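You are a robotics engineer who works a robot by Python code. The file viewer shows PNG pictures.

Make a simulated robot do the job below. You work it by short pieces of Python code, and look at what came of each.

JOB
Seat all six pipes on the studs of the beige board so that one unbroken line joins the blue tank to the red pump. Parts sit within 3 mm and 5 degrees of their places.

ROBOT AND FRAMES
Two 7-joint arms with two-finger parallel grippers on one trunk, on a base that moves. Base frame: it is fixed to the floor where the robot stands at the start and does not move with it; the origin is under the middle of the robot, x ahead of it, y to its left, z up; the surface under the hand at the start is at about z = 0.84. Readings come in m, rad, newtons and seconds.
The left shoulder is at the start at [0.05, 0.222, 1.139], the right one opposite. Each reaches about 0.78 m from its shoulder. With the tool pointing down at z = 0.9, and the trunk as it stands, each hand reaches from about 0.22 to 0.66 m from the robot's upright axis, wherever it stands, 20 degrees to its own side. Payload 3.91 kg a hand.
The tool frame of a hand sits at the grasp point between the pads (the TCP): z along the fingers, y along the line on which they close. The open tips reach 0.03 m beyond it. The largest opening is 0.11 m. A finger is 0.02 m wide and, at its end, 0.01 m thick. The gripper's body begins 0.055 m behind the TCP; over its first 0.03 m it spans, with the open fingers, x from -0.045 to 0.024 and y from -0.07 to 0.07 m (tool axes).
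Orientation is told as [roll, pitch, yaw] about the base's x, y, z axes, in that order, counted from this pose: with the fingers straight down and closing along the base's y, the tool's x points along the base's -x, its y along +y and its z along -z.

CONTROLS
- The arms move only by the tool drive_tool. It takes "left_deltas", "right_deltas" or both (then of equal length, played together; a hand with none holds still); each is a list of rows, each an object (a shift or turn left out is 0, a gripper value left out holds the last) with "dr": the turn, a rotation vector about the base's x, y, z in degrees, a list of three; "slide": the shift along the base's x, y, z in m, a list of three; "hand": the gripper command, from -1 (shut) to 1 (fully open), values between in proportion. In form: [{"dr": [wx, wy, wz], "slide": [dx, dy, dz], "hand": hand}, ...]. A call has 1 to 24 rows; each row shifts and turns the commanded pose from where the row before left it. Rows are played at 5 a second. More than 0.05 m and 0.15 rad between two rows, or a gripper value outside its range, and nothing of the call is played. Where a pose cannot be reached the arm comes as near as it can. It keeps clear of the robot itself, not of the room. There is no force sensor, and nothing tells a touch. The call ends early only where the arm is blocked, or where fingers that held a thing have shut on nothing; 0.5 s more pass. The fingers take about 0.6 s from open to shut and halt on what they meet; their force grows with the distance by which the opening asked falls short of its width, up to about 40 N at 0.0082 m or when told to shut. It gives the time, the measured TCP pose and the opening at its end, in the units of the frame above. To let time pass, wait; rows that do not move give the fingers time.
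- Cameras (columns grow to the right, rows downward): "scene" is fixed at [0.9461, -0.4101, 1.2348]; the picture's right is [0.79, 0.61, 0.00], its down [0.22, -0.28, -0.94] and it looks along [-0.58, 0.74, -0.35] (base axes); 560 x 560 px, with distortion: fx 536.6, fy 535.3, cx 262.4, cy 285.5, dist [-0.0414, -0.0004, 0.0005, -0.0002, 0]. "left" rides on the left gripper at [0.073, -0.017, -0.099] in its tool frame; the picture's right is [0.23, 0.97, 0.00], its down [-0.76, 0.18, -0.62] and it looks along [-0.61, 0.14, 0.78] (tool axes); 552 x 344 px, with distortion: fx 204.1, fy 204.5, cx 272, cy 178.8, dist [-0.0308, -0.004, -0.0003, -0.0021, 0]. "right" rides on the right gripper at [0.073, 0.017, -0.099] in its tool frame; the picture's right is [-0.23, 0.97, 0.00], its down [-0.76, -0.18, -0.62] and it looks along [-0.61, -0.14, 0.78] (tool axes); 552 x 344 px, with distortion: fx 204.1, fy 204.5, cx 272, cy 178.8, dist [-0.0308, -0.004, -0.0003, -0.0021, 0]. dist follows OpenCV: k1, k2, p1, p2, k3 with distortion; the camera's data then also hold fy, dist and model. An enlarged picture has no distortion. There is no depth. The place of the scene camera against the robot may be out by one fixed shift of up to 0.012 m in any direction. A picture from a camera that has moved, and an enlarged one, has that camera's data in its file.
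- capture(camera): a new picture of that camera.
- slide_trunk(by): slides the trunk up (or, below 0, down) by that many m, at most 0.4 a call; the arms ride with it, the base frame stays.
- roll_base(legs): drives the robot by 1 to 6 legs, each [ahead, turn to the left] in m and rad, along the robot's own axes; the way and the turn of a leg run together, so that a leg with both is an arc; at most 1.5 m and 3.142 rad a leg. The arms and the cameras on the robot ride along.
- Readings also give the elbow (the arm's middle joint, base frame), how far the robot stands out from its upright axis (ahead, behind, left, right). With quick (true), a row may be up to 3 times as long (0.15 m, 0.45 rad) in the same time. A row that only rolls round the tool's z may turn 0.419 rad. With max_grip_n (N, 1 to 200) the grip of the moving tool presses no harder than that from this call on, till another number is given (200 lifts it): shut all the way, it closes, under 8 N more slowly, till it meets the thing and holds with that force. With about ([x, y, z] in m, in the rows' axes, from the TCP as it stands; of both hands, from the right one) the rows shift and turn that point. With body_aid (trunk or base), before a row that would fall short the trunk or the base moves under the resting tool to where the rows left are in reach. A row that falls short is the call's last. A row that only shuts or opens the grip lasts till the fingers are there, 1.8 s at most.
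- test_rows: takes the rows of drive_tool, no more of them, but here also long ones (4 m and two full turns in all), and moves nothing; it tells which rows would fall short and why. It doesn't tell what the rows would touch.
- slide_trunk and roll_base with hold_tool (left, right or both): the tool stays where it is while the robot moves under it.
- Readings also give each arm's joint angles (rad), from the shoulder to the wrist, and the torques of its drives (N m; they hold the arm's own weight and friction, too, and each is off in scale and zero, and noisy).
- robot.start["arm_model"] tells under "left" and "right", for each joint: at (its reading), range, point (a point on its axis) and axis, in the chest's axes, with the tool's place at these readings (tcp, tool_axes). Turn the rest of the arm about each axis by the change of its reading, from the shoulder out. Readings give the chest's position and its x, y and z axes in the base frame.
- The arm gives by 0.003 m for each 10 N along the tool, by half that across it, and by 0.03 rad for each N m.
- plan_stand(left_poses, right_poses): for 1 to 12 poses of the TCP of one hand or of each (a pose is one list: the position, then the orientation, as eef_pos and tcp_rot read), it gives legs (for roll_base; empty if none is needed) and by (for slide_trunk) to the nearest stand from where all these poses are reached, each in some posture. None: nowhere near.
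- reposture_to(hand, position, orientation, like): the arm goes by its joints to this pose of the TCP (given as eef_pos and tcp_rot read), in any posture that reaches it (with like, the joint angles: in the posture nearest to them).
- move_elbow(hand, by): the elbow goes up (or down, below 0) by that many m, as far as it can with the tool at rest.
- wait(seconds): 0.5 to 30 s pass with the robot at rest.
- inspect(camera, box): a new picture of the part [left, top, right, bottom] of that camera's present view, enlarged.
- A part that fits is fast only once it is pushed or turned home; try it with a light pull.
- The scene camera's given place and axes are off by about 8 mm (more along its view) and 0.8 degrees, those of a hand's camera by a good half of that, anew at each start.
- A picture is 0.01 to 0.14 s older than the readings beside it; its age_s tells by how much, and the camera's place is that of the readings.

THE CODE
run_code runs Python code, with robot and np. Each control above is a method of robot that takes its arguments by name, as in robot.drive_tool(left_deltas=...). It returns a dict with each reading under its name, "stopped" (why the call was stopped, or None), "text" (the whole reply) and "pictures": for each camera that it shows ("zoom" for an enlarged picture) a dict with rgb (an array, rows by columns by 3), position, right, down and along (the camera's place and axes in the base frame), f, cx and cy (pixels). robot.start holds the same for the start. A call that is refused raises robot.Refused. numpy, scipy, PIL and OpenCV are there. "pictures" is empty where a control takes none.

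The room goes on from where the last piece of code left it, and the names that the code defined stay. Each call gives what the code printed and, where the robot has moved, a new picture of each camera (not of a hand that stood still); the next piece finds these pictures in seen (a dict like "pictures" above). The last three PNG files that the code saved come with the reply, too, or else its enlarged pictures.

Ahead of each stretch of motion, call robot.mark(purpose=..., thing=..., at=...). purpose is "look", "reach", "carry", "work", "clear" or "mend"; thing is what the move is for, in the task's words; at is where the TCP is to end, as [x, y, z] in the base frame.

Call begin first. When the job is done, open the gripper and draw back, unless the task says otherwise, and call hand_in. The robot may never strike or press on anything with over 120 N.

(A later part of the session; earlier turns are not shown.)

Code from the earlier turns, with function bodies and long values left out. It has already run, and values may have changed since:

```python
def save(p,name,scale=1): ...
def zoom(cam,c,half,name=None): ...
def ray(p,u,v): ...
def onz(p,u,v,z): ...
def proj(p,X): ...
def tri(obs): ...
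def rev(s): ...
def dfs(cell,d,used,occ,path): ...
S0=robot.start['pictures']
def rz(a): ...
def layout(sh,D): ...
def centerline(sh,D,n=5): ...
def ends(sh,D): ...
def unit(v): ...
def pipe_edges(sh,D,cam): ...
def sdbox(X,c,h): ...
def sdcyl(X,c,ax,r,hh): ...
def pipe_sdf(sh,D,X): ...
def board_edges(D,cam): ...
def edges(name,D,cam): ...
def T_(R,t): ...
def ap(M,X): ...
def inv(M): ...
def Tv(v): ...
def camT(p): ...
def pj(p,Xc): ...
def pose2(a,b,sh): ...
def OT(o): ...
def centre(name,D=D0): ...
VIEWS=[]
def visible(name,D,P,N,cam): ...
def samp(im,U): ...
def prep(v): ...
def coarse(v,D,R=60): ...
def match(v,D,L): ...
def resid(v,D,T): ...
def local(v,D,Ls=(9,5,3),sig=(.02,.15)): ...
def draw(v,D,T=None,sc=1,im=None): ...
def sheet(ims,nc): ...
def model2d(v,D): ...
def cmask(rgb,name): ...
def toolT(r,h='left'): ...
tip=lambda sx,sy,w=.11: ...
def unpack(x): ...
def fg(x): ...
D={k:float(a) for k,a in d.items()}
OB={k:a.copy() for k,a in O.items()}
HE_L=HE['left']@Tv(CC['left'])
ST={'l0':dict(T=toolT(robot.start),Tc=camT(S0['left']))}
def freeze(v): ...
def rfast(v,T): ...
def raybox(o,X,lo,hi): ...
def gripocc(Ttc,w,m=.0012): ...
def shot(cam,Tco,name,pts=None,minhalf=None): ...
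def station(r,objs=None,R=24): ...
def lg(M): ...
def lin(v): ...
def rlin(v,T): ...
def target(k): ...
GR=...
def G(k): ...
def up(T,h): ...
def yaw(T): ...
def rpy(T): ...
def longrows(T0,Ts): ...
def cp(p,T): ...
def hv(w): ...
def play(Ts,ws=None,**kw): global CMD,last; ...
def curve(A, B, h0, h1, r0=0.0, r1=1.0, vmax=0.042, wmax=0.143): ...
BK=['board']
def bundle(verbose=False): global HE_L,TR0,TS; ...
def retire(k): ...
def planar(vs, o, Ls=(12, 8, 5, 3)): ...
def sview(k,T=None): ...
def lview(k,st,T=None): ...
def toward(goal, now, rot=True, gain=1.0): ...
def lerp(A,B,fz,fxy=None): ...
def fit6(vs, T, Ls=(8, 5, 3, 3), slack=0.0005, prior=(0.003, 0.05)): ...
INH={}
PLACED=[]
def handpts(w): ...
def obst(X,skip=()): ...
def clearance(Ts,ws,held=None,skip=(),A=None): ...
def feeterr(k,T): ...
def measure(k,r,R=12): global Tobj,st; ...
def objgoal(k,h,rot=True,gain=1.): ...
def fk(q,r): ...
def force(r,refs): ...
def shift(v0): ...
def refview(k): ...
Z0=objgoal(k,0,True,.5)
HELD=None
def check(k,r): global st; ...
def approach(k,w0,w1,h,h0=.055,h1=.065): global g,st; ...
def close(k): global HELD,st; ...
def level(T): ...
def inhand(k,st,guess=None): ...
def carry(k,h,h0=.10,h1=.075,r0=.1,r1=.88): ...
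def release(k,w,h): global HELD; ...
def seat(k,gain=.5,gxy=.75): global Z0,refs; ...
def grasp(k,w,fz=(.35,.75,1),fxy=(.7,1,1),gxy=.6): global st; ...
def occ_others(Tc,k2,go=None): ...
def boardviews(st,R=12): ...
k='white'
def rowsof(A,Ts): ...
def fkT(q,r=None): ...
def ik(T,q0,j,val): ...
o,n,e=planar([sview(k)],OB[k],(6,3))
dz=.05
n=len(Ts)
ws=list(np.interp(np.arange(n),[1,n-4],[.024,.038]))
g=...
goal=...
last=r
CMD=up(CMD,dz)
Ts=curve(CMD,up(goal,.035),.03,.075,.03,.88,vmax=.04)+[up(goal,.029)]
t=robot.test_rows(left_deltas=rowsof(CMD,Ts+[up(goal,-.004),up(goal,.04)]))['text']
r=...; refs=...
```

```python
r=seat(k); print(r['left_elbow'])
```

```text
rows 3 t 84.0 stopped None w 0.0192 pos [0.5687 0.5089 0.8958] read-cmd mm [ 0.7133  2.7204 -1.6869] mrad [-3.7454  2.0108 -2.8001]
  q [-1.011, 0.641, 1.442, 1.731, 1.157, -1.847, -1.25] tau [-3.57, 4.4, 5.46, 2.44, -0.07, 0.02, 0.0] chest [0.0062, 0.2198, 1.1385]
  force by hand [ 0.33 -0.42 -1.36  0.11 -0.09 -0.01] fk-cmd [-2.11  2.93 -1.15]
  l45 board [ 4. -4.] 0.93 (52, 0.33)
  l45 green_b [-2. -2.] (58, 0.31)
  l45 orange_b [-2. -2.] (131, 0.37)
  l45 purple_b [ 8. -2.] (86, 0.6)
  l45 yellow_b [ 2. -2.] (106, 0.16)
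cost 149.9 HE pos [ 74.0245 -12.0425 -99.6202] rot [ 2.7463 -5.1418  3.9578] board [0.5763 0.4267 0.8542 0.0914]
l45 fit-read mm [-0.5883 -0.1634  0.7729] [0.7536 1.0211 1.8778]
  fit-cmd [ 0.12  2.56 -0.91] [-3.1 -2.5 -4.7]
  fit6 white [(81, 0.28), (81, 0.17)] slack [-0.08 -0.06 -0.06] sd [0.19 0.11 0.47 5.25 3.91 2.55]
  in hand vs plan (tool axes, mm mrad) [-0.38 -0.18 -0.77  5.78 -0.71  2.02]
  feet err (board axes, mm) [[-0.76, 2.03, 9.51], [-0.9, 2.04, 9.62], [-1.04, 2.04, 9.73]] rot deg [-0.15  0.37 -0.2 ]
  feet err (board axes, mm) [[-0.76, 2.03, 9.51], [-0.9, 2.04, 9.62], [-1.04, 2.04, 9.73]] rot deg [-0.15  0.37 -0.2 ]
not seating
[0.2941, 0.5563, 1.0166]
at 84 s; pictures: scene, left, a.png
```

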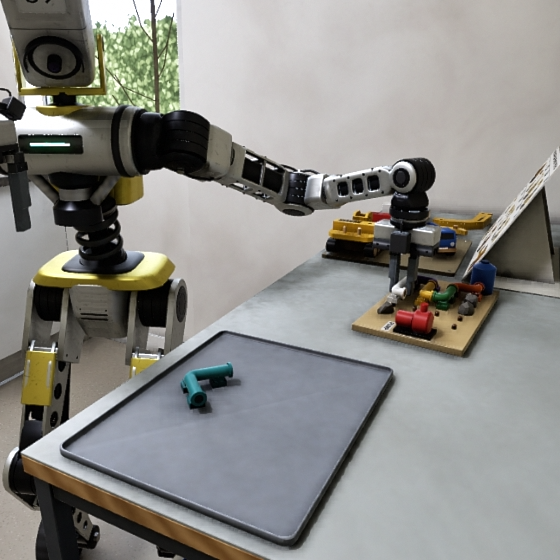

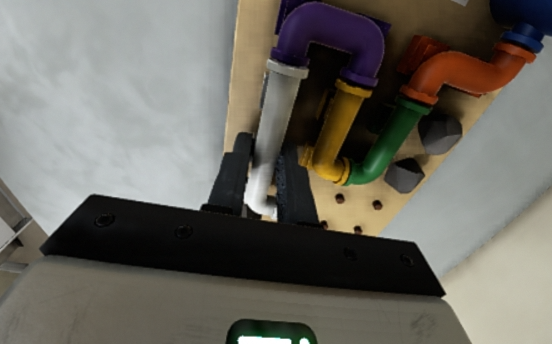

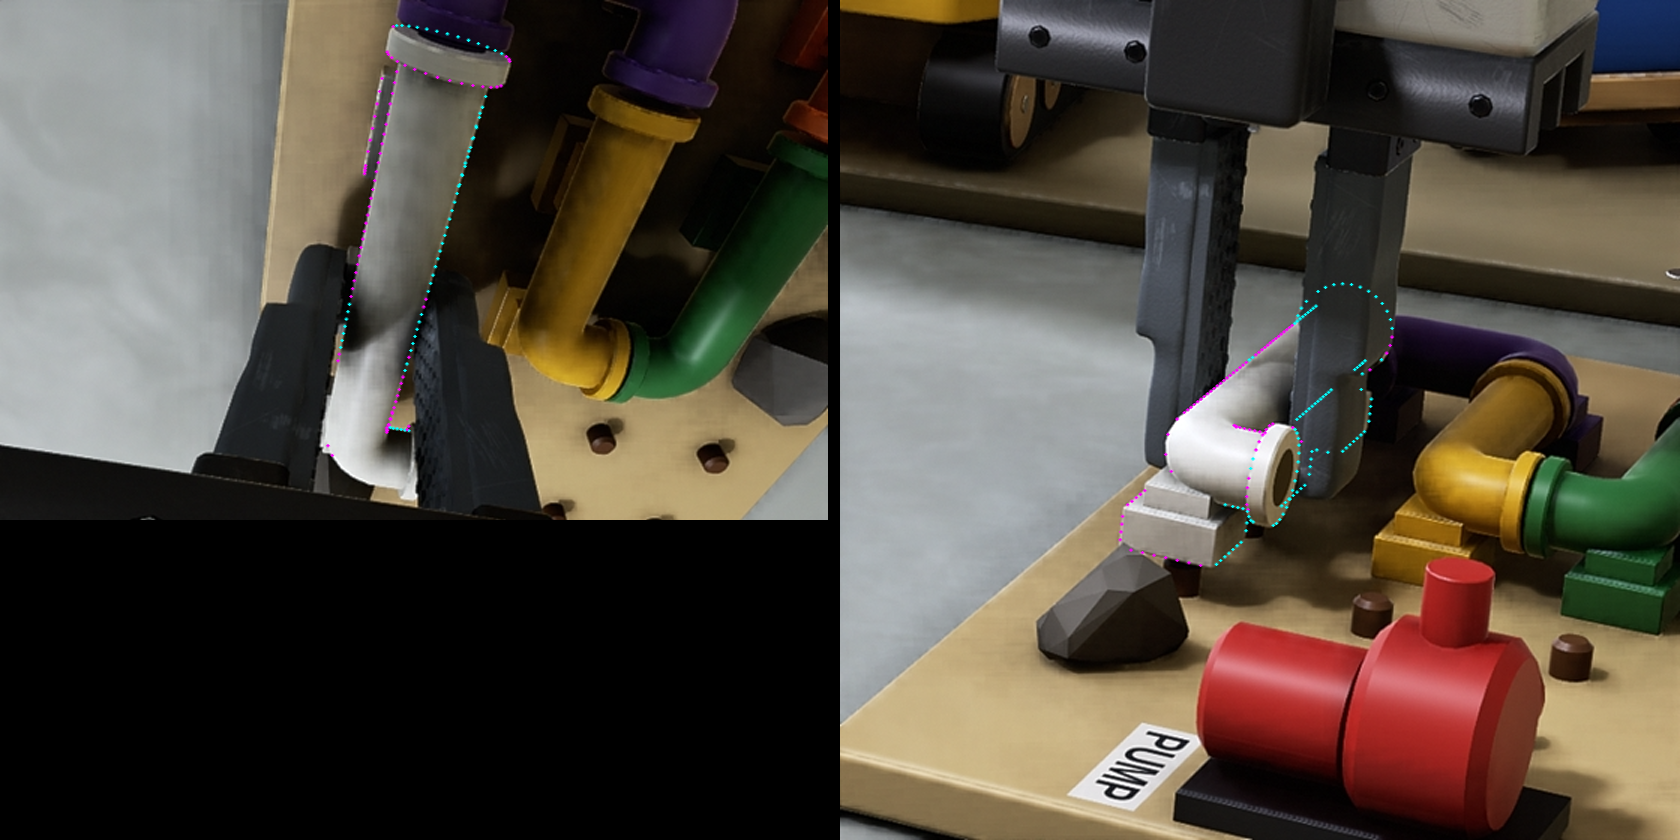

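```python
def push(k):
    global Z0,refs
    refs=refs+[last]; Z0=objgoal(k,0,False); Z0[:2,3]=CMD[:2,3]+.7*(Z0[:2,3]-CMD[:2,3])
    robot.mark(purpose='work',thing=k+' pipe',at=Z0[:3,3].tolist())
    r=play(lerp(CMD,up(Z0,-.004),[.15,.4,.72,1],[.9,1,1,1])); force(r,refs); n0=len(VIEWS); measure(k,r); del VIEWS[n0:]; return r
A=objgoal(k,.0085,False); A[:2,3]=CMD[:2,3]+.75*(A[:2,3]-CMD[:2,3])
r=play(lerp(CMD,A,[.4,1],[.7,1])); force(r,refs); measure(k,r); e=feeterr(k,Tobj)
if np.abs(e[:,:2]).max()<1.1: r=push(k)
```

```text
rows 2 t 84.6 stopped None w 0.0192 pos [0.5685 0.5065 0.894 ] read-cmd mm [-0.301   1.7785 -2.3691] mrad [-3.7454  2.0108 -2.8001]
  q [-1.007, 0.644, 1.435, 1.73, 1.155, -1.843, -1.244] tau [-3.48, 5.21, 5.4, 2.27, -0.07, 0.01, 0.05] chest [0.0063, 0.2198, 1.1385]
  force by hand [ 0.94 -0.67 -1.22  0.14  0.02  0.04] fk-cmd [-1.52  2.54 -1.49]
  l46 board [-6. -2.] 0.92 (52, 0.41)
  l46 green_b [-2.  2.] (59, 0.67)
  l46 orange_b [-10.  -2.] (141, 0.46)
  l46 purple_b [-2. -2.] (83, 0.54)
  l46 yellow_b [-4. -2.] (113, 0.15)
cost 170.6 HE pos [ 73.9247 -12.015  -99.6824] rot [ 3.3744 -4.9934  3.8669] board [0.5762 0.4267 0.8542 0.0915]
l46 fit-read mm [0.6666 0.1347 0.8051] [ 0.7347  3.0447 -0.9404]
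  fit-cmd [ 0.37  1.91 -1.56] [-3.1 -0.5 -1.9]
  fit6 white [(83, 0.27), (79, 0.18)] slack [ 0.03  0.01 -0.  ] sd [0.17 0.11 0.47 5.26 3.94 2.67]
  in hand vs plan (tool axes, mm mrad) [-0.37 -0.2  -1.12  6.89 -3.09  3.36]
  feet err (board axes, mm) [[0.05, -0.12, 8.1], [-0.03, -0.12, 8.22], [-0.12, -0.12, 8.35]] rot deg [-0.17  0.44 -0.12]
  feet err (board axes, mm) [[0.05, -0.12, 8.1], [-0.03, -0.12, 8.22], [-0.12, -0.12, 8.35]] rot deg [-0.17  0.44 -0.12]
rows 4 t 85.7 stopped None w 0.0192 pos [0.5686 0.5068 0.8883] read-cmd mm [-0.2165  1.9941  4.1546] mrad [ 1.9718 -5.4912 -4.8044]
  q [-0.998, 0.635, 1.412, 1.73, 1.138, -1.819, -1.248] tau [-2.92, 3.18, 2.72, 1.78, 0.16, -0.07, 0.13] chest [0.006, 0.2195, 1.1387]
  force by hand [-0.44 -2.19 -9.35  0.18 -0.04  0.09] fk-cmd [-0.94  1.84  3.26]
  l47 board [0. 4.] 0.9 (52, 0.37)
  l47 green_b [-4.  6.] (66, 0.4)
  l47 orange_b [ 6. -4.] (127, 0.45)
  l47 purple_b [ 0. -6.] (85, 0.49)
  l47 yellow_b [0. 2.] (114, 0.2)
cost 215.9 HE pos [ 73.8774 -11.9645 -99.6668] rot [ 3.6202 -5.1025  3.6283] board [0.5762 0.4267 0.8542 0.0915]
l47 fit-read mm [ 0.571  -0.4816 -1.1095] [ 1.4694  0.5029 -2.3222]
  fit-cmd [0.35 1.51 3.05] [ 4.2  1.9 -2.5]
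  fit6 white [(74, 0.19), (73, 0.21)] slack [ 0.04 -0.01 -0.07] sd [0.21 0.11 0.49 5.43 4.17 2.67]
  in hand vs plan (tool axes, mm mrad) [-0.51 -0.07 -0.68  7.73 -4.59 -0.27]
  feet err (board axes, mm) [[0.29, -0.54, 0.09], [0.33, -0.54, 0.18], [0.36, -0.54, 0.26]] rot deg [-0.12  0.07  0.05]
at 86 s; pictures: scene, left, a.png
```

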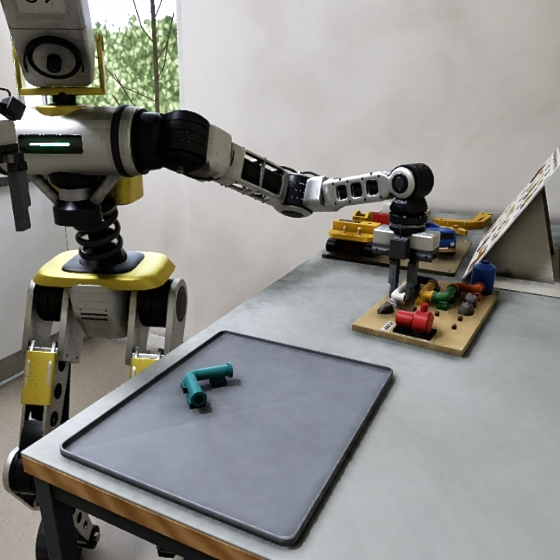

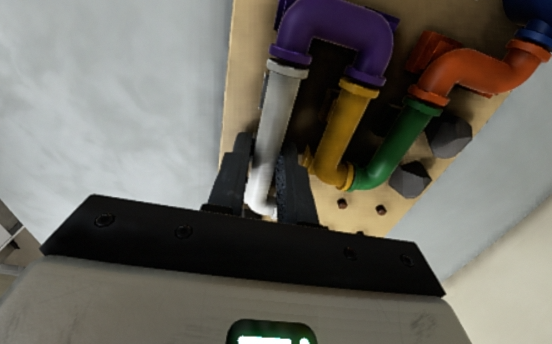

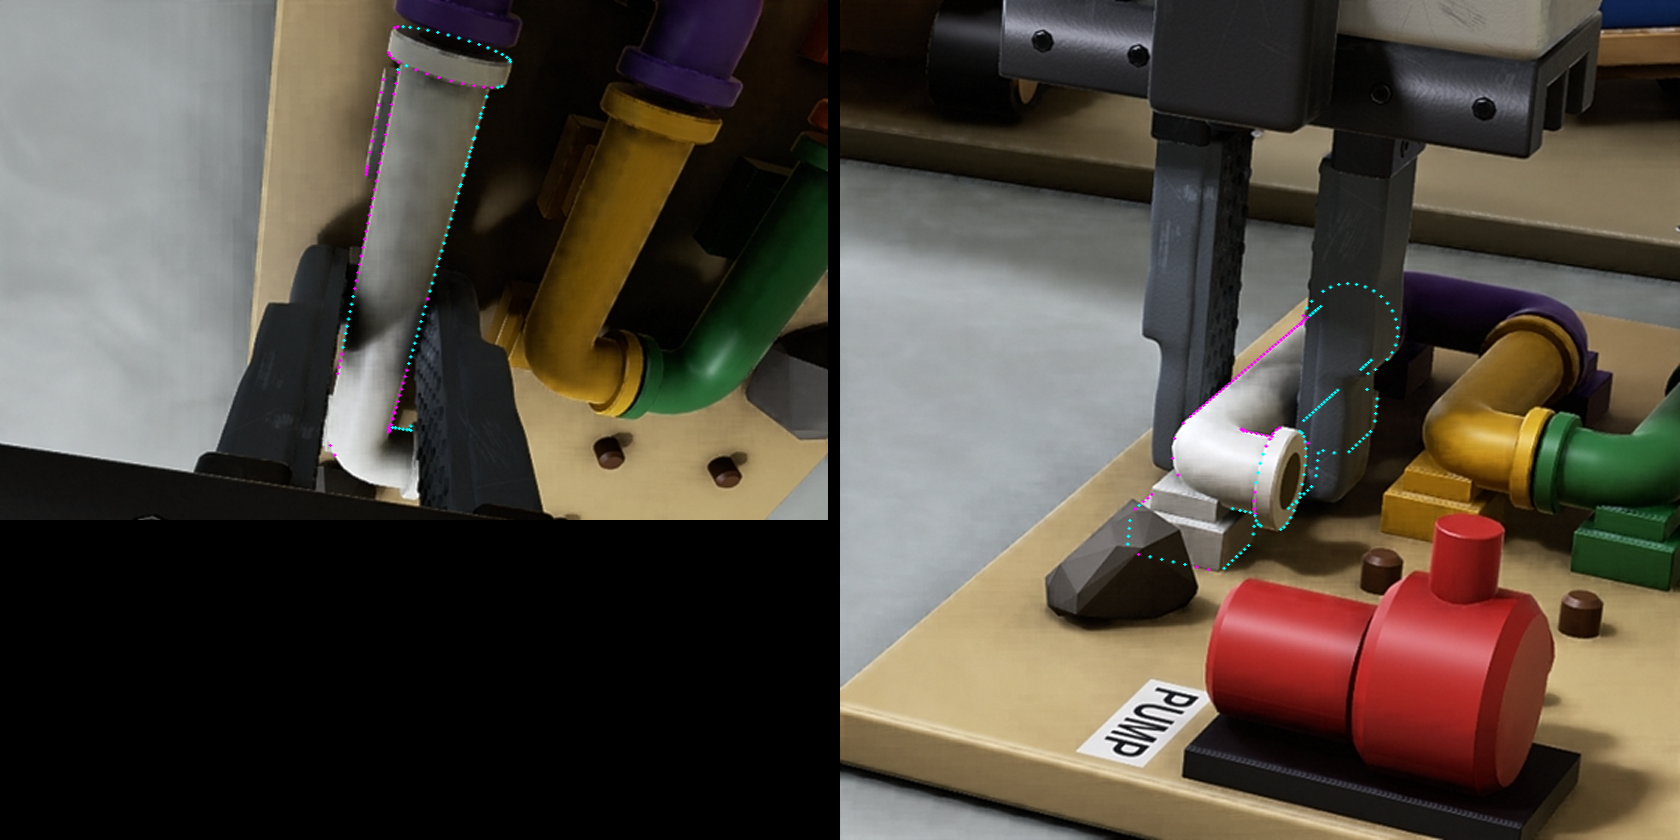

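```python
VIEWS[:]=[v for v in VIEWS if v.get('key')!='purple_b']; BK.remove('purple_b')
r=release(k,.028,.038); print(r['left_elbow'])
GR['teal']=([.018,0,.0415],180)
k='teal'; g=OT(OB[k])@G(k); b=target(k)@G(k)
Ts=curve(CMD,up(g,.028),.055,.065,.06,.9); t=robot.test_rows(left_deltas=rowsof(CMD,(Ts+[g])[:24]))['text']; print(len(Ts),t)
if t.startswith('every'): r=approach(k,.028,.034,.028); print(r['left_elbow'])
```

```text
rows 4 t 87.2 stopped None w 0.0281 pos [0.5671 0.5053 0.9257] read-cmd mm [-1.7165  0.4941 -0.4454] mrad [-3.8355  3.0103 -4.8013]
  q [-1.03, 0.67, 1.517, 1.752, 1.196, -1.92, -1.225] tau [-4.09, 5.06, 5.55, 1.79, 0.04, -0.09, 0.06] chest [0.0076, 0.2205, 1.1379]
  l48 board [-2.  0.] 0.91 (78, 0.37)
  l48 green_b [0. 8.] (80, 0.4)
  l48 orange_b [-2.  0.] (129, 0.47)
  l48 yellow_b [-2.  2.] (128, 0.22)
  l48 white_b [-4.  2.] (173, 0.25)
cost 180.9 HE pos [ 74.0458 -11.9984 -99.6351] rot [ 2.8022 -5.1794  3.9048] board [0.5762 0.4266 0.8542 0.0915]
l48 fit-read mm [ 0.3967  0.2709 -0.3734] [-0.1639 -0.8861 -0.1587]
  fit6 white [(157, 0.15), (78, 0.19)] slack [0.11 0.06 0.01] sd [0.18 0.07 0.39 7.72 4.46 2.05]
  feet err (board axes, mm) [[0.07, -0.44, 0.12], [-0.03, -0.44, 0.12], [-0.12, -0.44, 0.12]] rot deg [-0.01  0.33 -0.14]
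[0.295, 0.5552, 1.0262]
23 every row is in reach
scene check teal [-0.06 -0.05  0.    0.18] [211] 0.2
23 {'pump': 48.2, 'rock': 53.5, 'teal': 15.9, 'green': 39.4, 'purple': 54.9, 'yellow': 21.3, 'white': 20.2}
rows 23 t 92.2 stopped None w 0.0341 pos [0.4884 0.0594 0.9135] read-cmd mm [ 1.3793  1.0376 -0.2859] mrad [ 5.3551 -4.6177 -6.2022]
  q [-0.885, 2.03, 0.604, 1.988, 1.707, -1.164, 2.735] tau [8.96, 3.32, 5.45, -0.43, -0.07, 0.04, 0.06] chest [0.0076, 0.2205, 1.138]
l49 teal [-2. -2.] (212, 0.28)
cost 183.0 HE pos [ 74.0227 -11.9962 -99.6117] rot [ 2.7792 -5.1108  3.7847] board [0.5762 0.4266 0.8542 0.0916]
l49 fit-read mm [-0.3141  0.6735 -0.4625] [ 0.04   -0.317  -0.2354]
grasp err (tool axes) [ -2.02   0.09 -27.25   1.06  -7.31   5.99]
[0.5128, 0.3225, 1.2154]
at 92 s; pictures: scene, left, a.png
```

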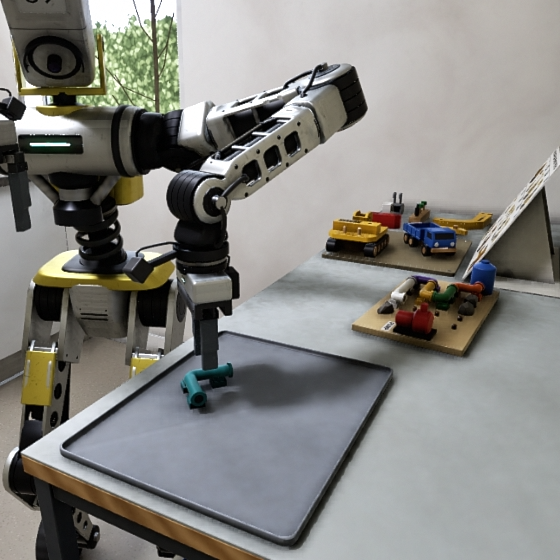

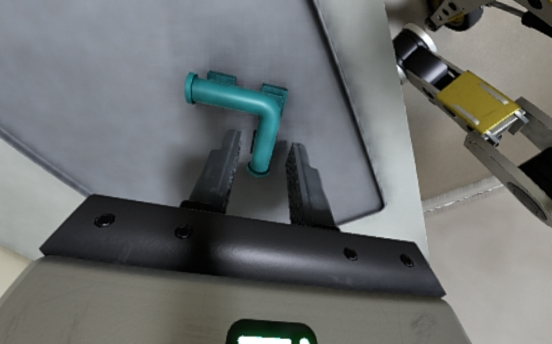

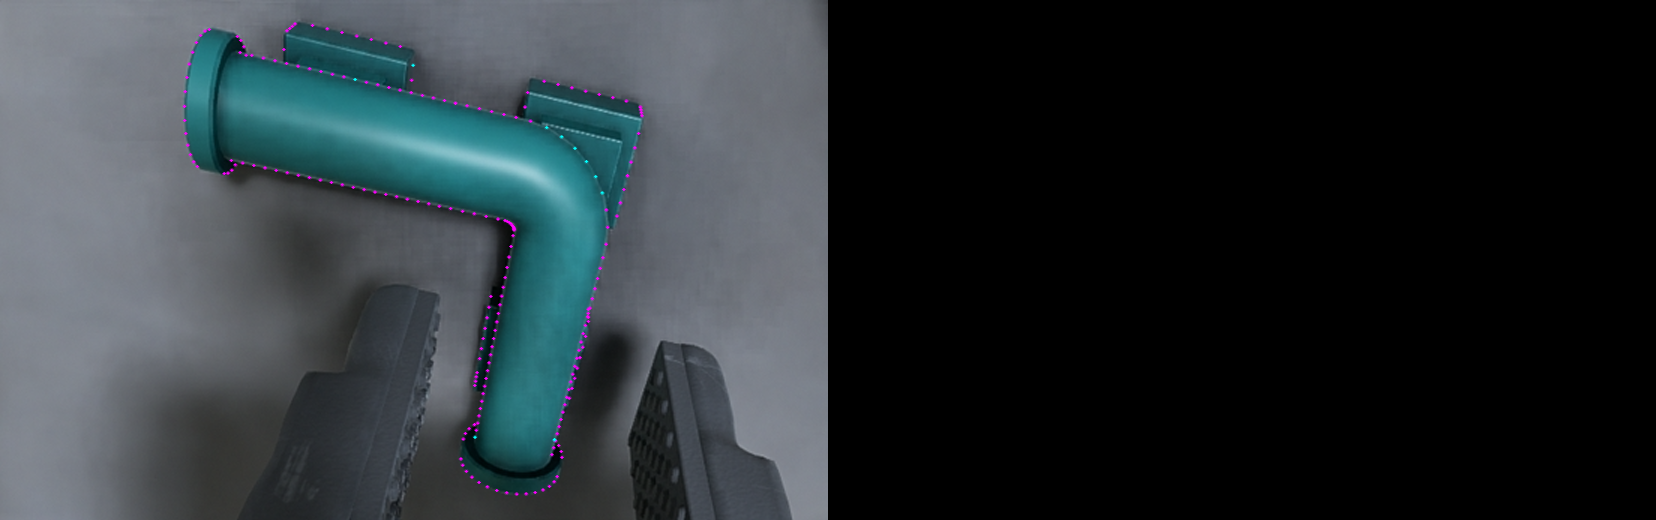

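```python
r=grasp(k,.027,gxy=.7)
if HELD==k:
    goal=level(target(k)@inv(INH[k]))
    for h0,h1,r0,r1 in((.10,.075,.08,.92),(.10,.085,.08,.9)):
        try:
            Ts=curve(CMD,up(goal,.036),h0,h1,r0,r1,vmax=.04)+[up(goal,.03)]; print(len(Ts),clearance(Ts,[.016]*len(Ts),k),robot.test_rows(left_deltas=rowsof(CMD,Ts[:23]+[up(goal,-.004)]))['text'])
        except ValueError as ex: print(ex)
    print(clearance([goal],[.025],k,A=up(goal,.03)))
```

```text
{'teal': 2.5}
rows 3 t 93.4 stopped None w 0.0263 pos [0.4878 0.0585 0.8843] read-cmd mm [ 1.472   1.3767 -2.0487] mrad [ 2.4934 -1.0254  1.8066]
  q [-0.904, 2.105, 0.496, 1.967, 1.717, -1.016, 2.747] tau [8.69, 4.14, 5.12, -0.86, -0.02, 0.0, 0.07] chest [0.0075, 0.2205, 1.1384]
l50 teal [-2.  0.] (208, 0.35)
cost 186.0 HE pos [ 74.0114 -11.9759 -99.6361] rot [ 2.8544 -5.1134  3.675 ] board [0.5762 0.4266 0.8542 0.0917]
l50 fit-read mm [-0.7929 -0.0226  0.4779] [0.2992 0.4164 0.3125]
grasp err (tool axes) [-0.07  0.19  1.   -0.7   1.42 -4.23]
rows 1 t 94.0 stopped None w 0.0149 pos [0.4878 0.0584 0.8843] read-cmd mm [ 1.472   1.2767 -2.0487] mrad [ 2.4934 -1.0254  1.8066]
  q [-0.904, 2.105, 0.496, 1.967, 1.716, -1.016, 2.747] tau [8.59, 3.76, 5.56, -0.77, -0.03, -0.02, 0.08] chest [0.0075, 0.2205, 1.1384]
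  fit6 teal [(151, 0.43), (180, 0.24)] slack [-0.15 -0.26 -0.01] sd [0.11 0.08 0.23 2.46 2.98 1.63]
  in hand vs plan (tool axes, mm mrad) [ 0.33 -0.11 -1.    2.19 -0.56 23.25]
24 {'pump': 9.5, 'rock': 27.3, 'green': 23.2, 'yellow': 23.2, 'white': 9.8} every row is in reach
24 {'pump': 9.5, 'rock': 27.3, 'green': 23.2, 'yellow': 23.2, 'white': 9.8} every row is in reach
{'pump': 1.7, 'rock': 19.4, 'green': 20.2, 'yellow': 20.2, 'white': 1.6}
at 94 s; pictures: scene, left, a.png
```

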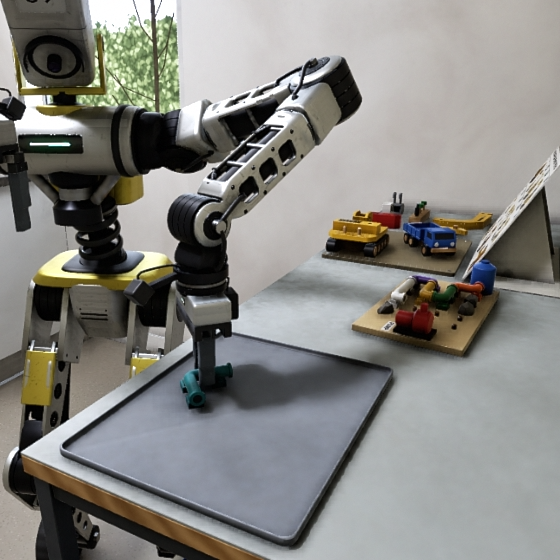

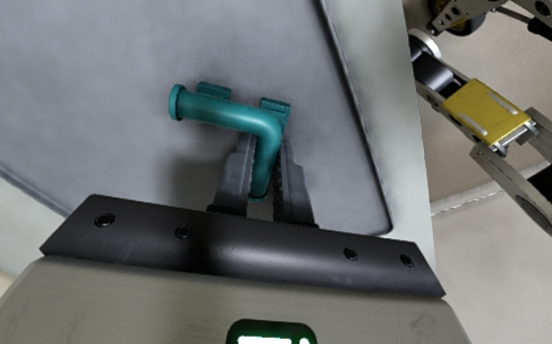

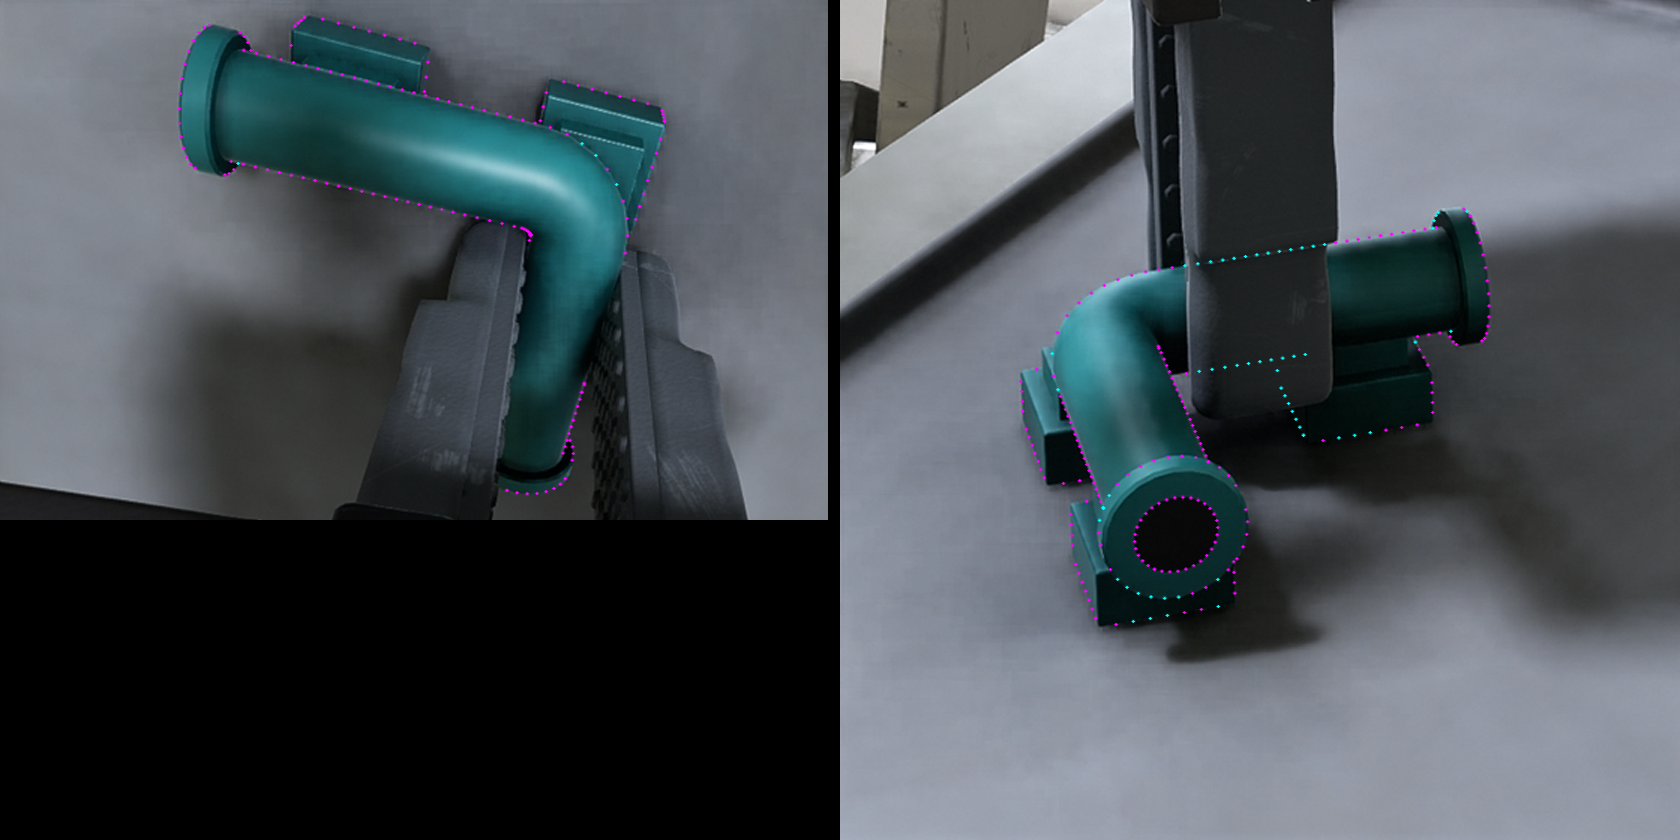

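```python
cl=[clearance([Ts[i]],[.016],k,A=Ts[i-1]).get('pump',99) for i in range(12,24)]; print(cl)
assert min(cl[:-3])>14
r=carry(k,.03,.10,.085,.08,.9); refs=[r]; print(r['left_elbow'])
```

```text
[99, 59.6, 43.3, 38.2, 36.0, 31.7, 24.5, 18.3, 13.1, 10.6, 10.7, 9.5]
Traceback (most recent call last):
  File "code57", line 3, in <module>
    assert min(cl[:-3])>14
           ^^^^^^^^^^^^^^^
AssertionError
at 94 s; pictures: none, as the robot has not moved
```

```python
r=carry(k,.03,.10,.085,.08,.9); refs=[r]; print(r['left_elbow'])
```

```text
24 {'pump': 9.5, 'rock': 27.3, 'green': 23.2, 'yellow': 23.2, 'white': 9.8}
rows 24 t 99.2 stopped None w 0.0149 pos [0.6533 0.4538 0.9225] read-cmd mm [-1.0535  2.252  -2.214 ] mrad [-1.6725  5.8483 -3.1977]
  q [-0.922, 0.972, 1.337, 1.473, 1.182, -1.847, -1.136] tau [-0.73, 7.06, 5.62, 1.98, 0.02, 0.02, 0.14] chest [0.0075, 0.2205, 1.1381]
  l52 board [0. 0.] 0.77 (25, 0.3)
  l52 board [-2.  0.] 0.86 (46, 0.61)
  l52 green_b [-2. -4.] (62, 0.61)
  l52 white_b [-16.   6.] (30, 0.7)
cost 186.9 HE pos [ 74.0115 -11.9778 -99.6292] rot [ 2.8476 -5.1014  3.6824] board [0.5762 0.4266 0.8542 0.0917]
l52 fit-read mm [ 0.0081  0.0027 -0.1911] [-0.0453 -0.0038 -0.0005]
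  fit-cmd [-1.05  2.25 -2.41] [-6.  -1.  -3.2]
  fit6 teal [(95, 0.35), (132, 0.28)] slack [-0.04  0.14  0.38] sd [0.16 0.09 0.25 3.94 3.55 2.44]
  in hand vs plan (tool axes, mm mrad) [ 0.25 -0.03 -1.3   3.82 -2.26 21.26]
  feet err (board axes, mm) [[-1.13, 2.17, 27.95], [-1.09, 2.17, 27.82], [-1.08, 2.21, 28.21]] rot deg [-0.2   0.56 -0.07]
[0.3813, 0.5254, 1.0438]
at 99 s; pictures: scene, left, a.png
```

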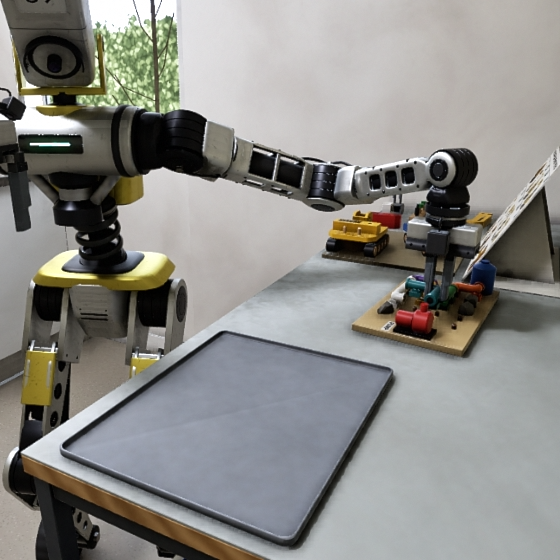

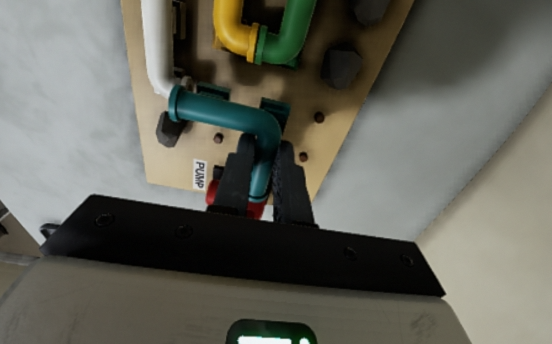

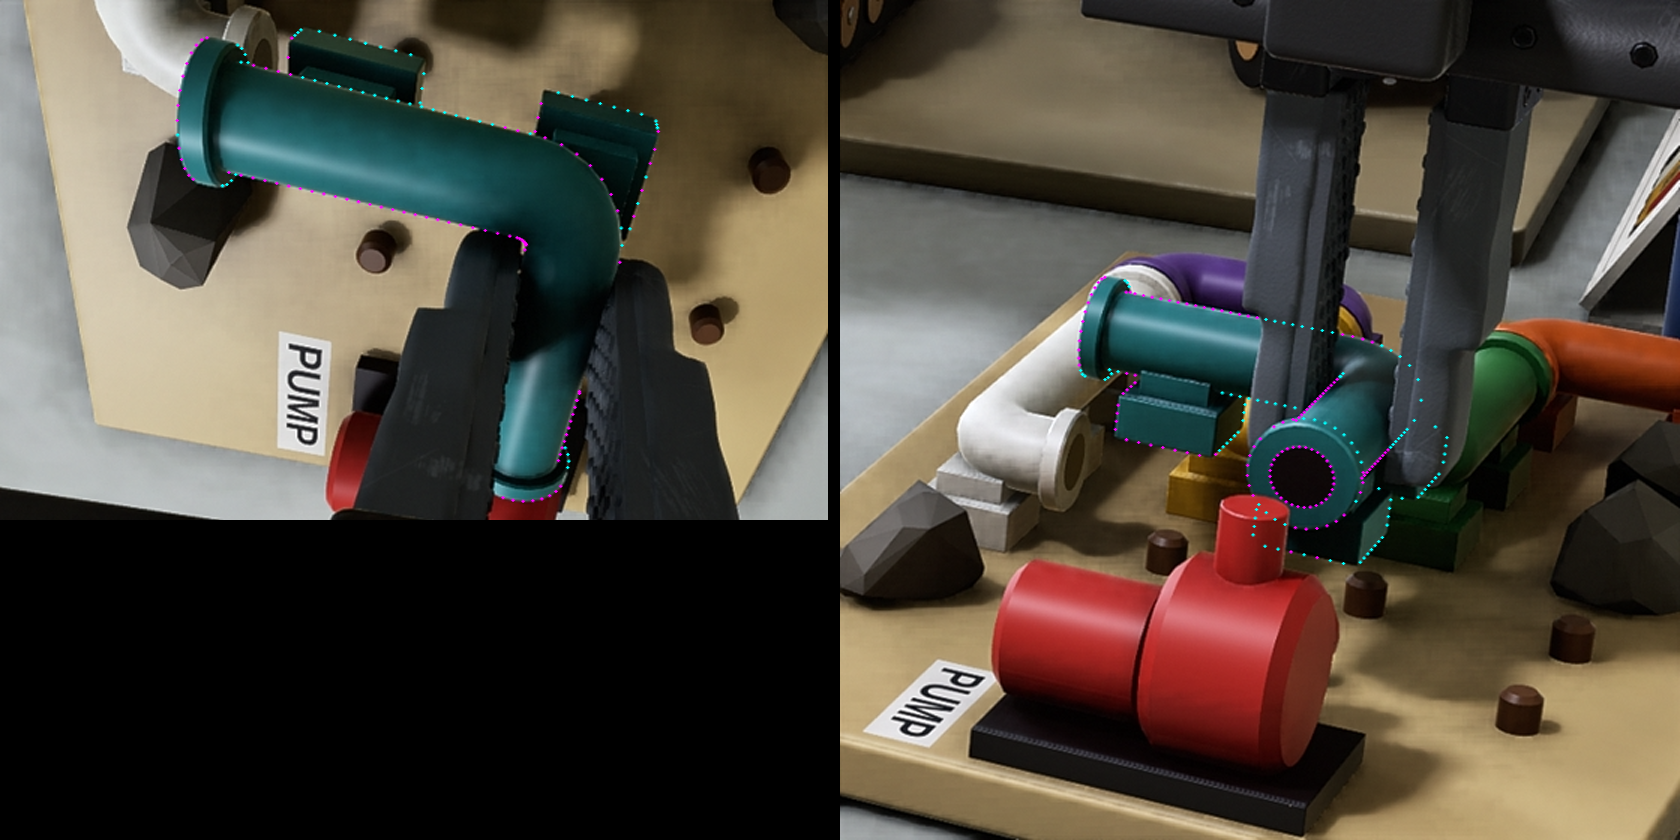

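```python
def boardviews(st,R=12):
    Tc=ST[st].get('fit',ST[st]['T'])@HE_L; T=inv(Tc)@OT(OB['board']); occ=occ_others(Tc,None,gripocc(HE_L,ST[st]['r']['left_grip_width']))
    pts=np.array([[i*.04+a,j*.04+b,z] for i,j in((1,0),(3,0),(3,1)) for a in(-.006,.006) for b in(-.006,.006) for z in(0,.008)])
    v=dict(p=shot('left',T,'board',pts),cam='left',st=st,obj='board',T=T,occ=occ,Tc=Tc)
    c=coarse(v,D,R); q=local(v,D,(5,3),sig=(.01,.02)); print(' ',st,'board',c[0],round(float(c[1]),2),q)
    if q and q[0]>30 and q[1]<.8: freeze(v); v.pop('occ'); VIEWS.append(v); return [v]
    return []
measure(k,r)
A=objgoal(k,.0225,True,.5); A[:2,3]=CMD[:2,3]+.85*(A[:2,3]-CMD[:2,3])
r=play(lerp(CMD,A,[.5,1],[.7,1])); measure(k,r)
```

```text
l53 board [0. 0.] 0.85 (70, 0.4)
cost 187.3 HE pos [ 74.0247 -11.9749 -99.6408] rot [ 2.8414 -5.1172  3.7155] board [0.5762 0.4266 0.8542 0.0917]
l53 fit-read mm [0.0765 0.2394 0.2289] [-0.1961  0.0629  0.2779]
  fit-cmd [-0.98  2.49 -1.99] [-5.8 -0.9 -3.5]
  fit6 teal [(97, 0.38), (133, 0.3)] slack [-0.08  0.02  0.13] sd [0.14 0.09 0.25 3.93 3.54 2.42]
  in hand vs plan (tool axes, mm mrad) [ 0.13 -0.07 -1.12  4.93 -3.2  21.53]
  feet err (board axes, mm) [[-1.1, 2.27, 28.2], [-1.03, 2.27, 28.03], [-1.03, 2.34, 28.46]] rot deg [-0.25  0.61 -0.1 ]
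rows 2 t 99.9 stopped None w 0.0149 pos [0.6539 0.4526 0.9162] read-cmd mm [-1.3564  2.99   -2.8388] mrad [-5.6912 -3.2828 -3.0686]
  q [-0.913, 0.965, 1.318, 1.482, 1.175, -1.822, -1.129] tau [-0.46, 6.31, 5.78, 2.52, -0.02, 0.02, 0.08] chest [0.0077, 0.2205, 1.1381]
  l54 board [ 0. -8.] 0.89 (72, 0.45)
cost 189.8 HE pos [ 73.9817 -11.9659 -99.6228] rot [ 2.8367 -5.0469  3.6318] board [0.5762 0.4267 0.8542 0.0918]
l54 fit-read mm [ 0.5271 -0.9989  0.541 ] [-0.1997 -0.4482  0.0289]
  fit-cmd [-0.83  1.99 -2.3 ] [ 2.8 -6.5 -3.1]
  fit6 teal [(93, 0.37), (116, 0.27)] slack [0.   0.02 0.06] sd [0.15 0.09 0.25 3.98 3.57 2.69]
  in hand vs plan (tool axes, mm mrad) [ 0.16 -0.04 -1.1   6.32 -2.96 21.57]
  feet err (board axes, mm) [[0.33, -0.41, 22.28], [0.36, -0.41, 21.99], [0.36, -0.38, 21.91]] rot deg [-0.42 -0.11 -0.04]
at 100 s; pictures: scene, left, a.png
```

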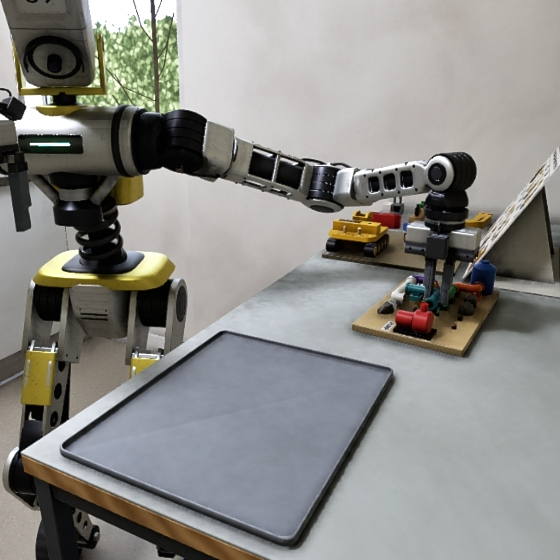

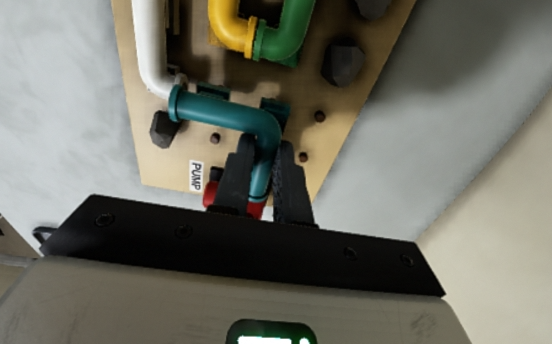

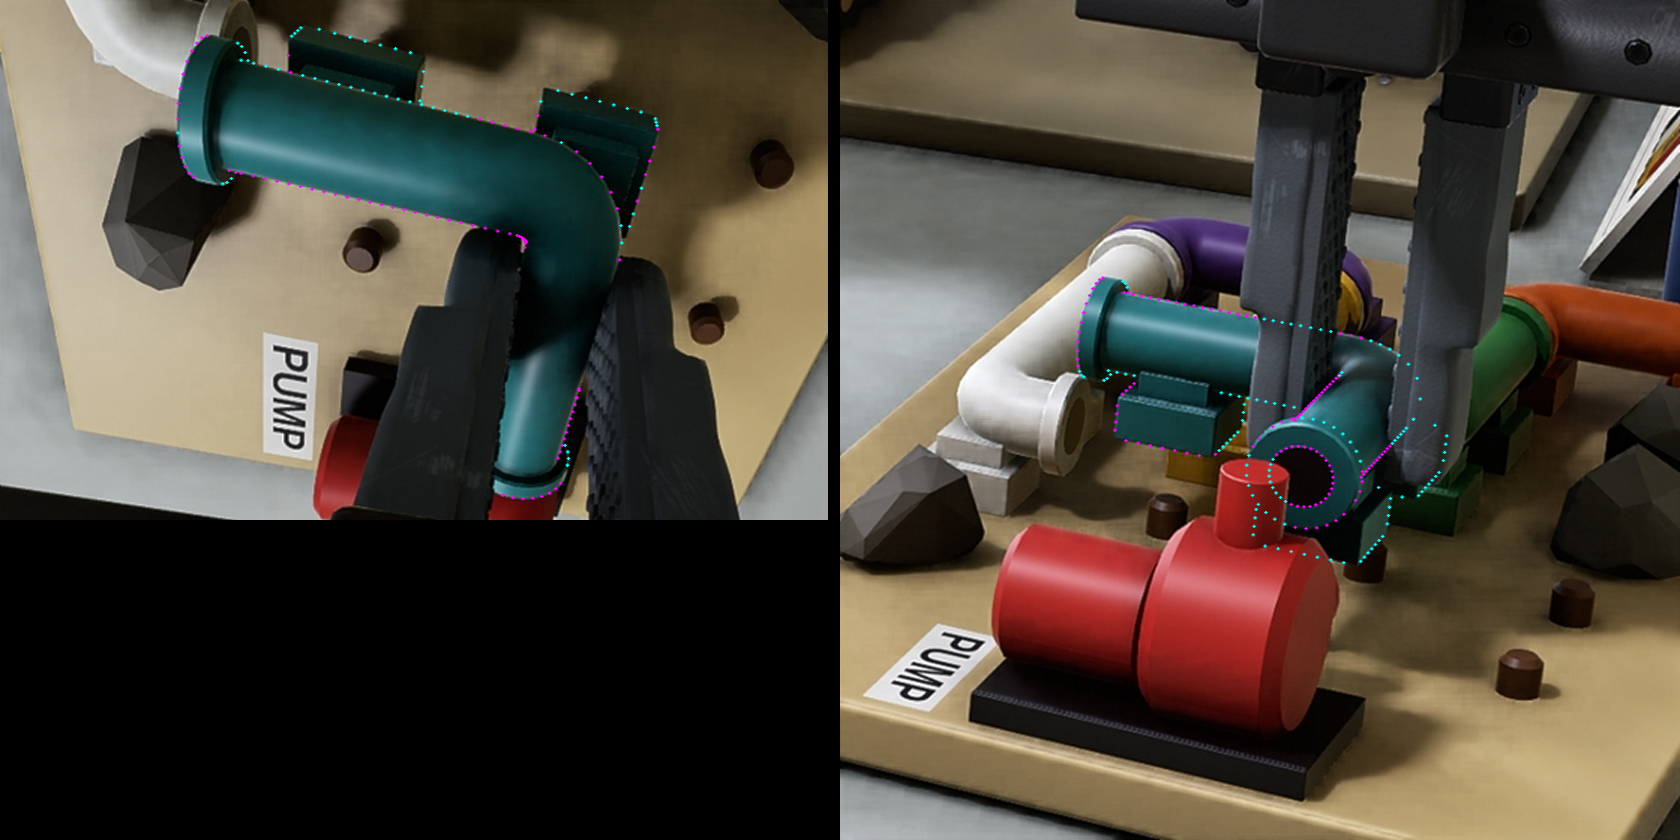

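```python
r=seat(k,.3,.6)
```

```text
rows 3 t 100.8 stopped None w 0.0149 pos [0.6556 0.4525 0.906 ] read-cmd mm [ 0.5524  2.7197 -0.4488] mrad [ 1.4322  3.0234 -3.2531]
  q [-0.908, 0.96, 1.283, 1.47, 1.168, -1.796, -1.134] tau [-0.04, 6.45, 5.58, 2.16, -0.06, 0.0, 0.01] chest [0.0075, 0.2205, 1.1381]
  force by hand [-0.26  0.42 -0.07  0.01 -0.06 -0.12] fk-cmd [-0.7   3.53 -1.59]
  l55 board [4. 2.] 0.83 (53, 0.47)
cost 191.3 HE pos [ 73.9859 -11.987  -99.6114] rot [ 2.8121 -5.028   3.6801] board [0.5762 0.4266 0.8542 0.0918]
l55 fit-read mm [-0.6173  0.0766 -0.5836] [-0.0284  0.0557  0.3754]
  fit-cmd [-0.06  2.8  -1.03] [-2.8  1.8 -3.6]
  fit6 teal [(90, 0.36), (93, 0.27)] slack [ 0.01 -0.03 -0.07] sd [0.16 0.1  0.26 4.05 4.   3.15]
  in hand vs plan (tool axes, mm mrad) [ 0.1  -0.1  -0.94  4.92 -4.79 21.39]
  feet err (board axes, mm) [[0.65, 0.85, 10.64], [0.68, 0.85, 10.69], [0.68, 0.88, 10.8]] rot deg [ 0.07  0.17 -0.05]
  feet err (board axes, mm) [[0.65, 0.85, 10.64], [0.68, 0.85, 10.69], [0.68, 0.88, 10.8]] rot deg [ 0.07  0.17 -0.05]
rows 4 t 101.8 stopped None w 0.0149 pos [0.6546 0.4512 0.8956] read-cmd mm [0.0257 2.1542 3.8602] mrad [ 1.6606  1.0365 -3.2633]
  q [-0.895, 0.953, 1.244, 1.463, 1.162, -1.766, -1.133] tau [0.0, 5.31, 2.75, 1.78, 0.35, 0.62, 0.0] chest [0.0052, 0.22, 1.1391]
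  force by hand [  2.43  -3.3  -10.64   0.08  -0.    -0.07] fk-cmd [-1.99  2.34  2.62]
  l56 board [0. 2.] 0.82 (55, 0.42)
cost 192.6 HE pos [ 73.9877 -11.9907 -99.5937] rot [ 2.7934 -5.0039  3.6939] board [0.5762 0.4266 0.8542 0.0918]
l56 fit-read mm [ 0.0215  0.0922 -0.8497] [-0.0135 -0.003  -0.1826]
  fit-cmd [0.05 2.25 3.01] [-0.8  1.8 -3.1]
  fit6 teal [(81, 0.32), (71, 0.28)] slack [0.12 0.04 0.05] sd [0.16 0.1  0.27 4.24 4.85 3.97]
  in hand vs plan (tool axes, mm mrad) [ 0.03 -0.3  -0.94  4.43 -4.83 26.08]
  feet err (board axes, mm) [[-0.0, -0.47, -0.05], [0.19, -0.47, -0.0], [0.19, -0.28, 0.02]] rot deg [ 0.07  0.03 -0.28]
at 102 s; pictures: scene, left, a.png
```

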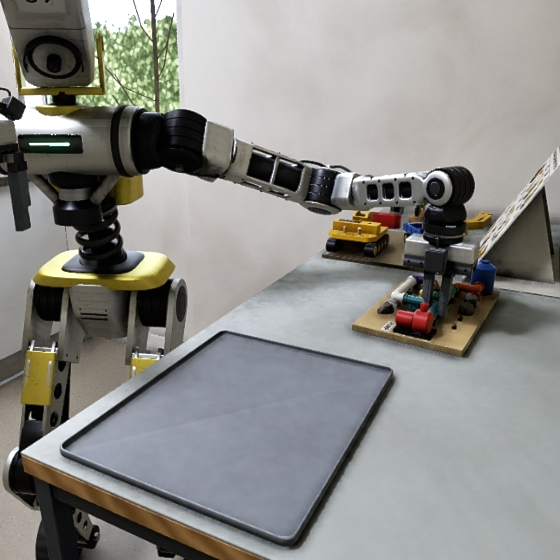

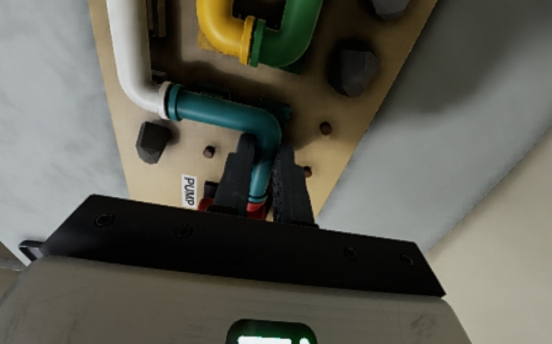

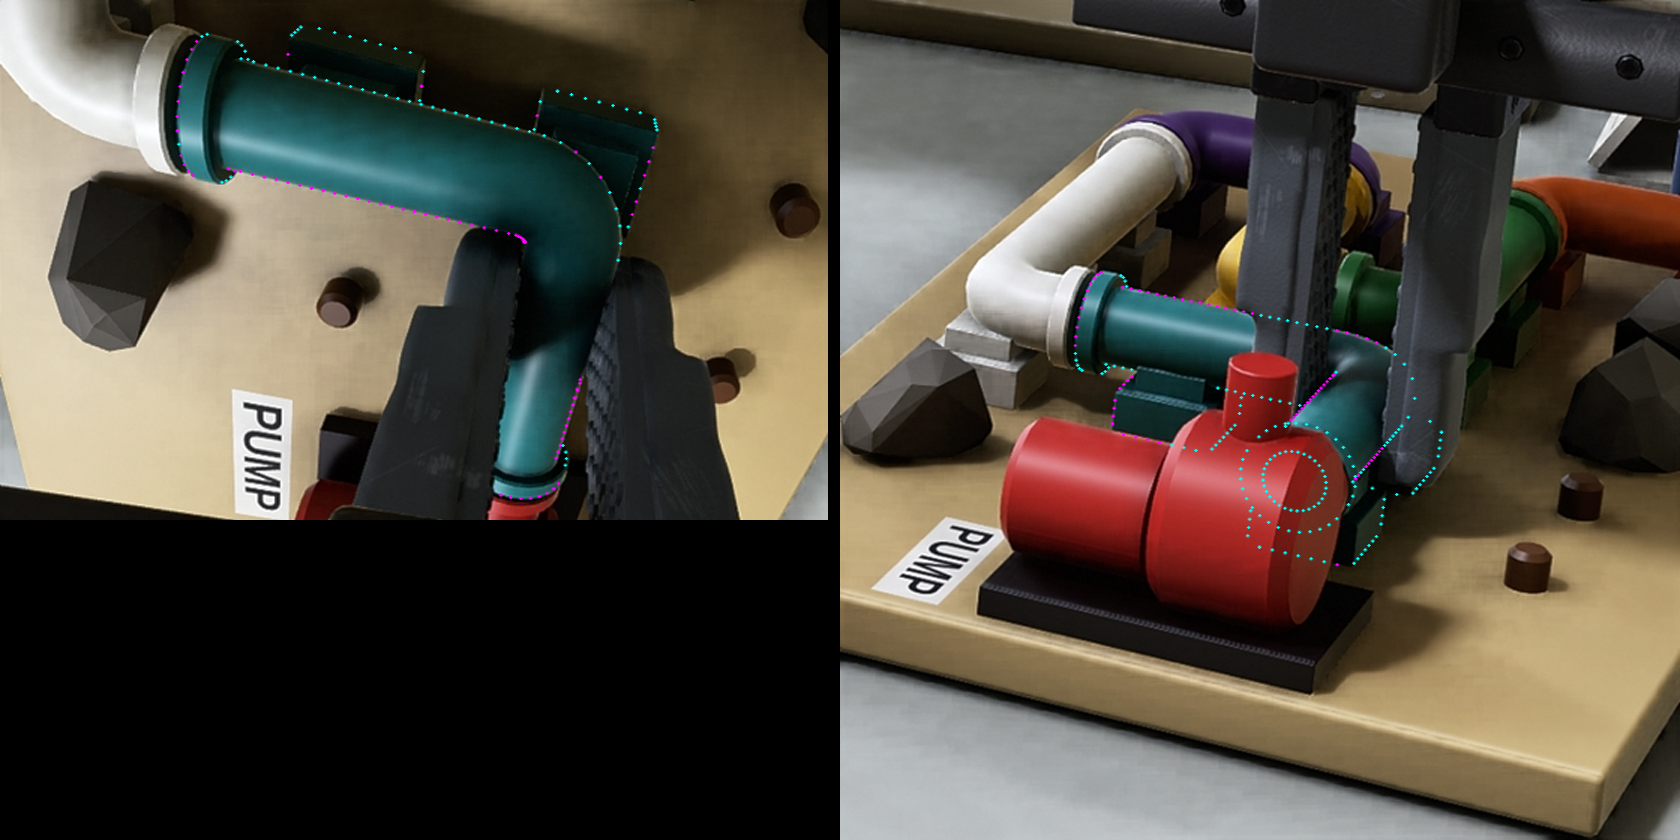

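```python
A=up(Z0,-.0005); B=up(Z0,.034); E=level(Z0); E[:3,3]=[.56,.53,1.04]
Tc_=curve(B,E,.05,-.01); Ts=[A,A,up(Z0,.012),B]+Tc_; ws=[None,.026,None,None]+list(np.linspace(.04,.11,len(Tc_)))
t=robot.test_rows(left_deltas=rowsof(CMD,Ts))['text']; print(t,clearance(Ts,[.026]*4+ws[4:]))
if t.startswith('every'):
    robot.mark(purpose='clear',thing='teal pipe',at=E[:3,3].tolist())
    r=play(Ts,ws); HELD=None; PLACED.append(k)
    st,_=station(r,[]); boardviews(st); bundle()
    for k2 in PLACED:
        vs=[]
        for v in(lview(k2,st,target(k2)),sview(k2,target(k2))):
            if v is not None: v['occ']=occ_others(v['Tc'],k2,v.get('occ')); vs.append(v)
        feeterr(k2,fit6(vs,target(k2)))
    pl=cp(S0['left'],ST[st].get('fit',ST[st]['T'])@HE_L)
    save(zoom('left',proj(pl,ap(OT(OB['board']),np.array([.06,.07,.02])))[0],165),'a.png',2); save(zoom('scene',(428,305),85),'b.png',2); save(zoom('scene',(435,240),125),'c.png',1.5)
```

```text
left hand would fall short: row 8, 9, 10 (row 8: joint 1, 6 at its end (1 is at the shoulder); short by 0.02 m and 0.0 rad; another posture of the arm reaches the last pose; with body_aid the robot looks for a place from which the rows are in reach) {'pump': 26.0, 'rock': 36.6, 'green': 44.6, 'yellow': 45.1, 'white': 33.8}
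at 102 s; pictures: scene
```

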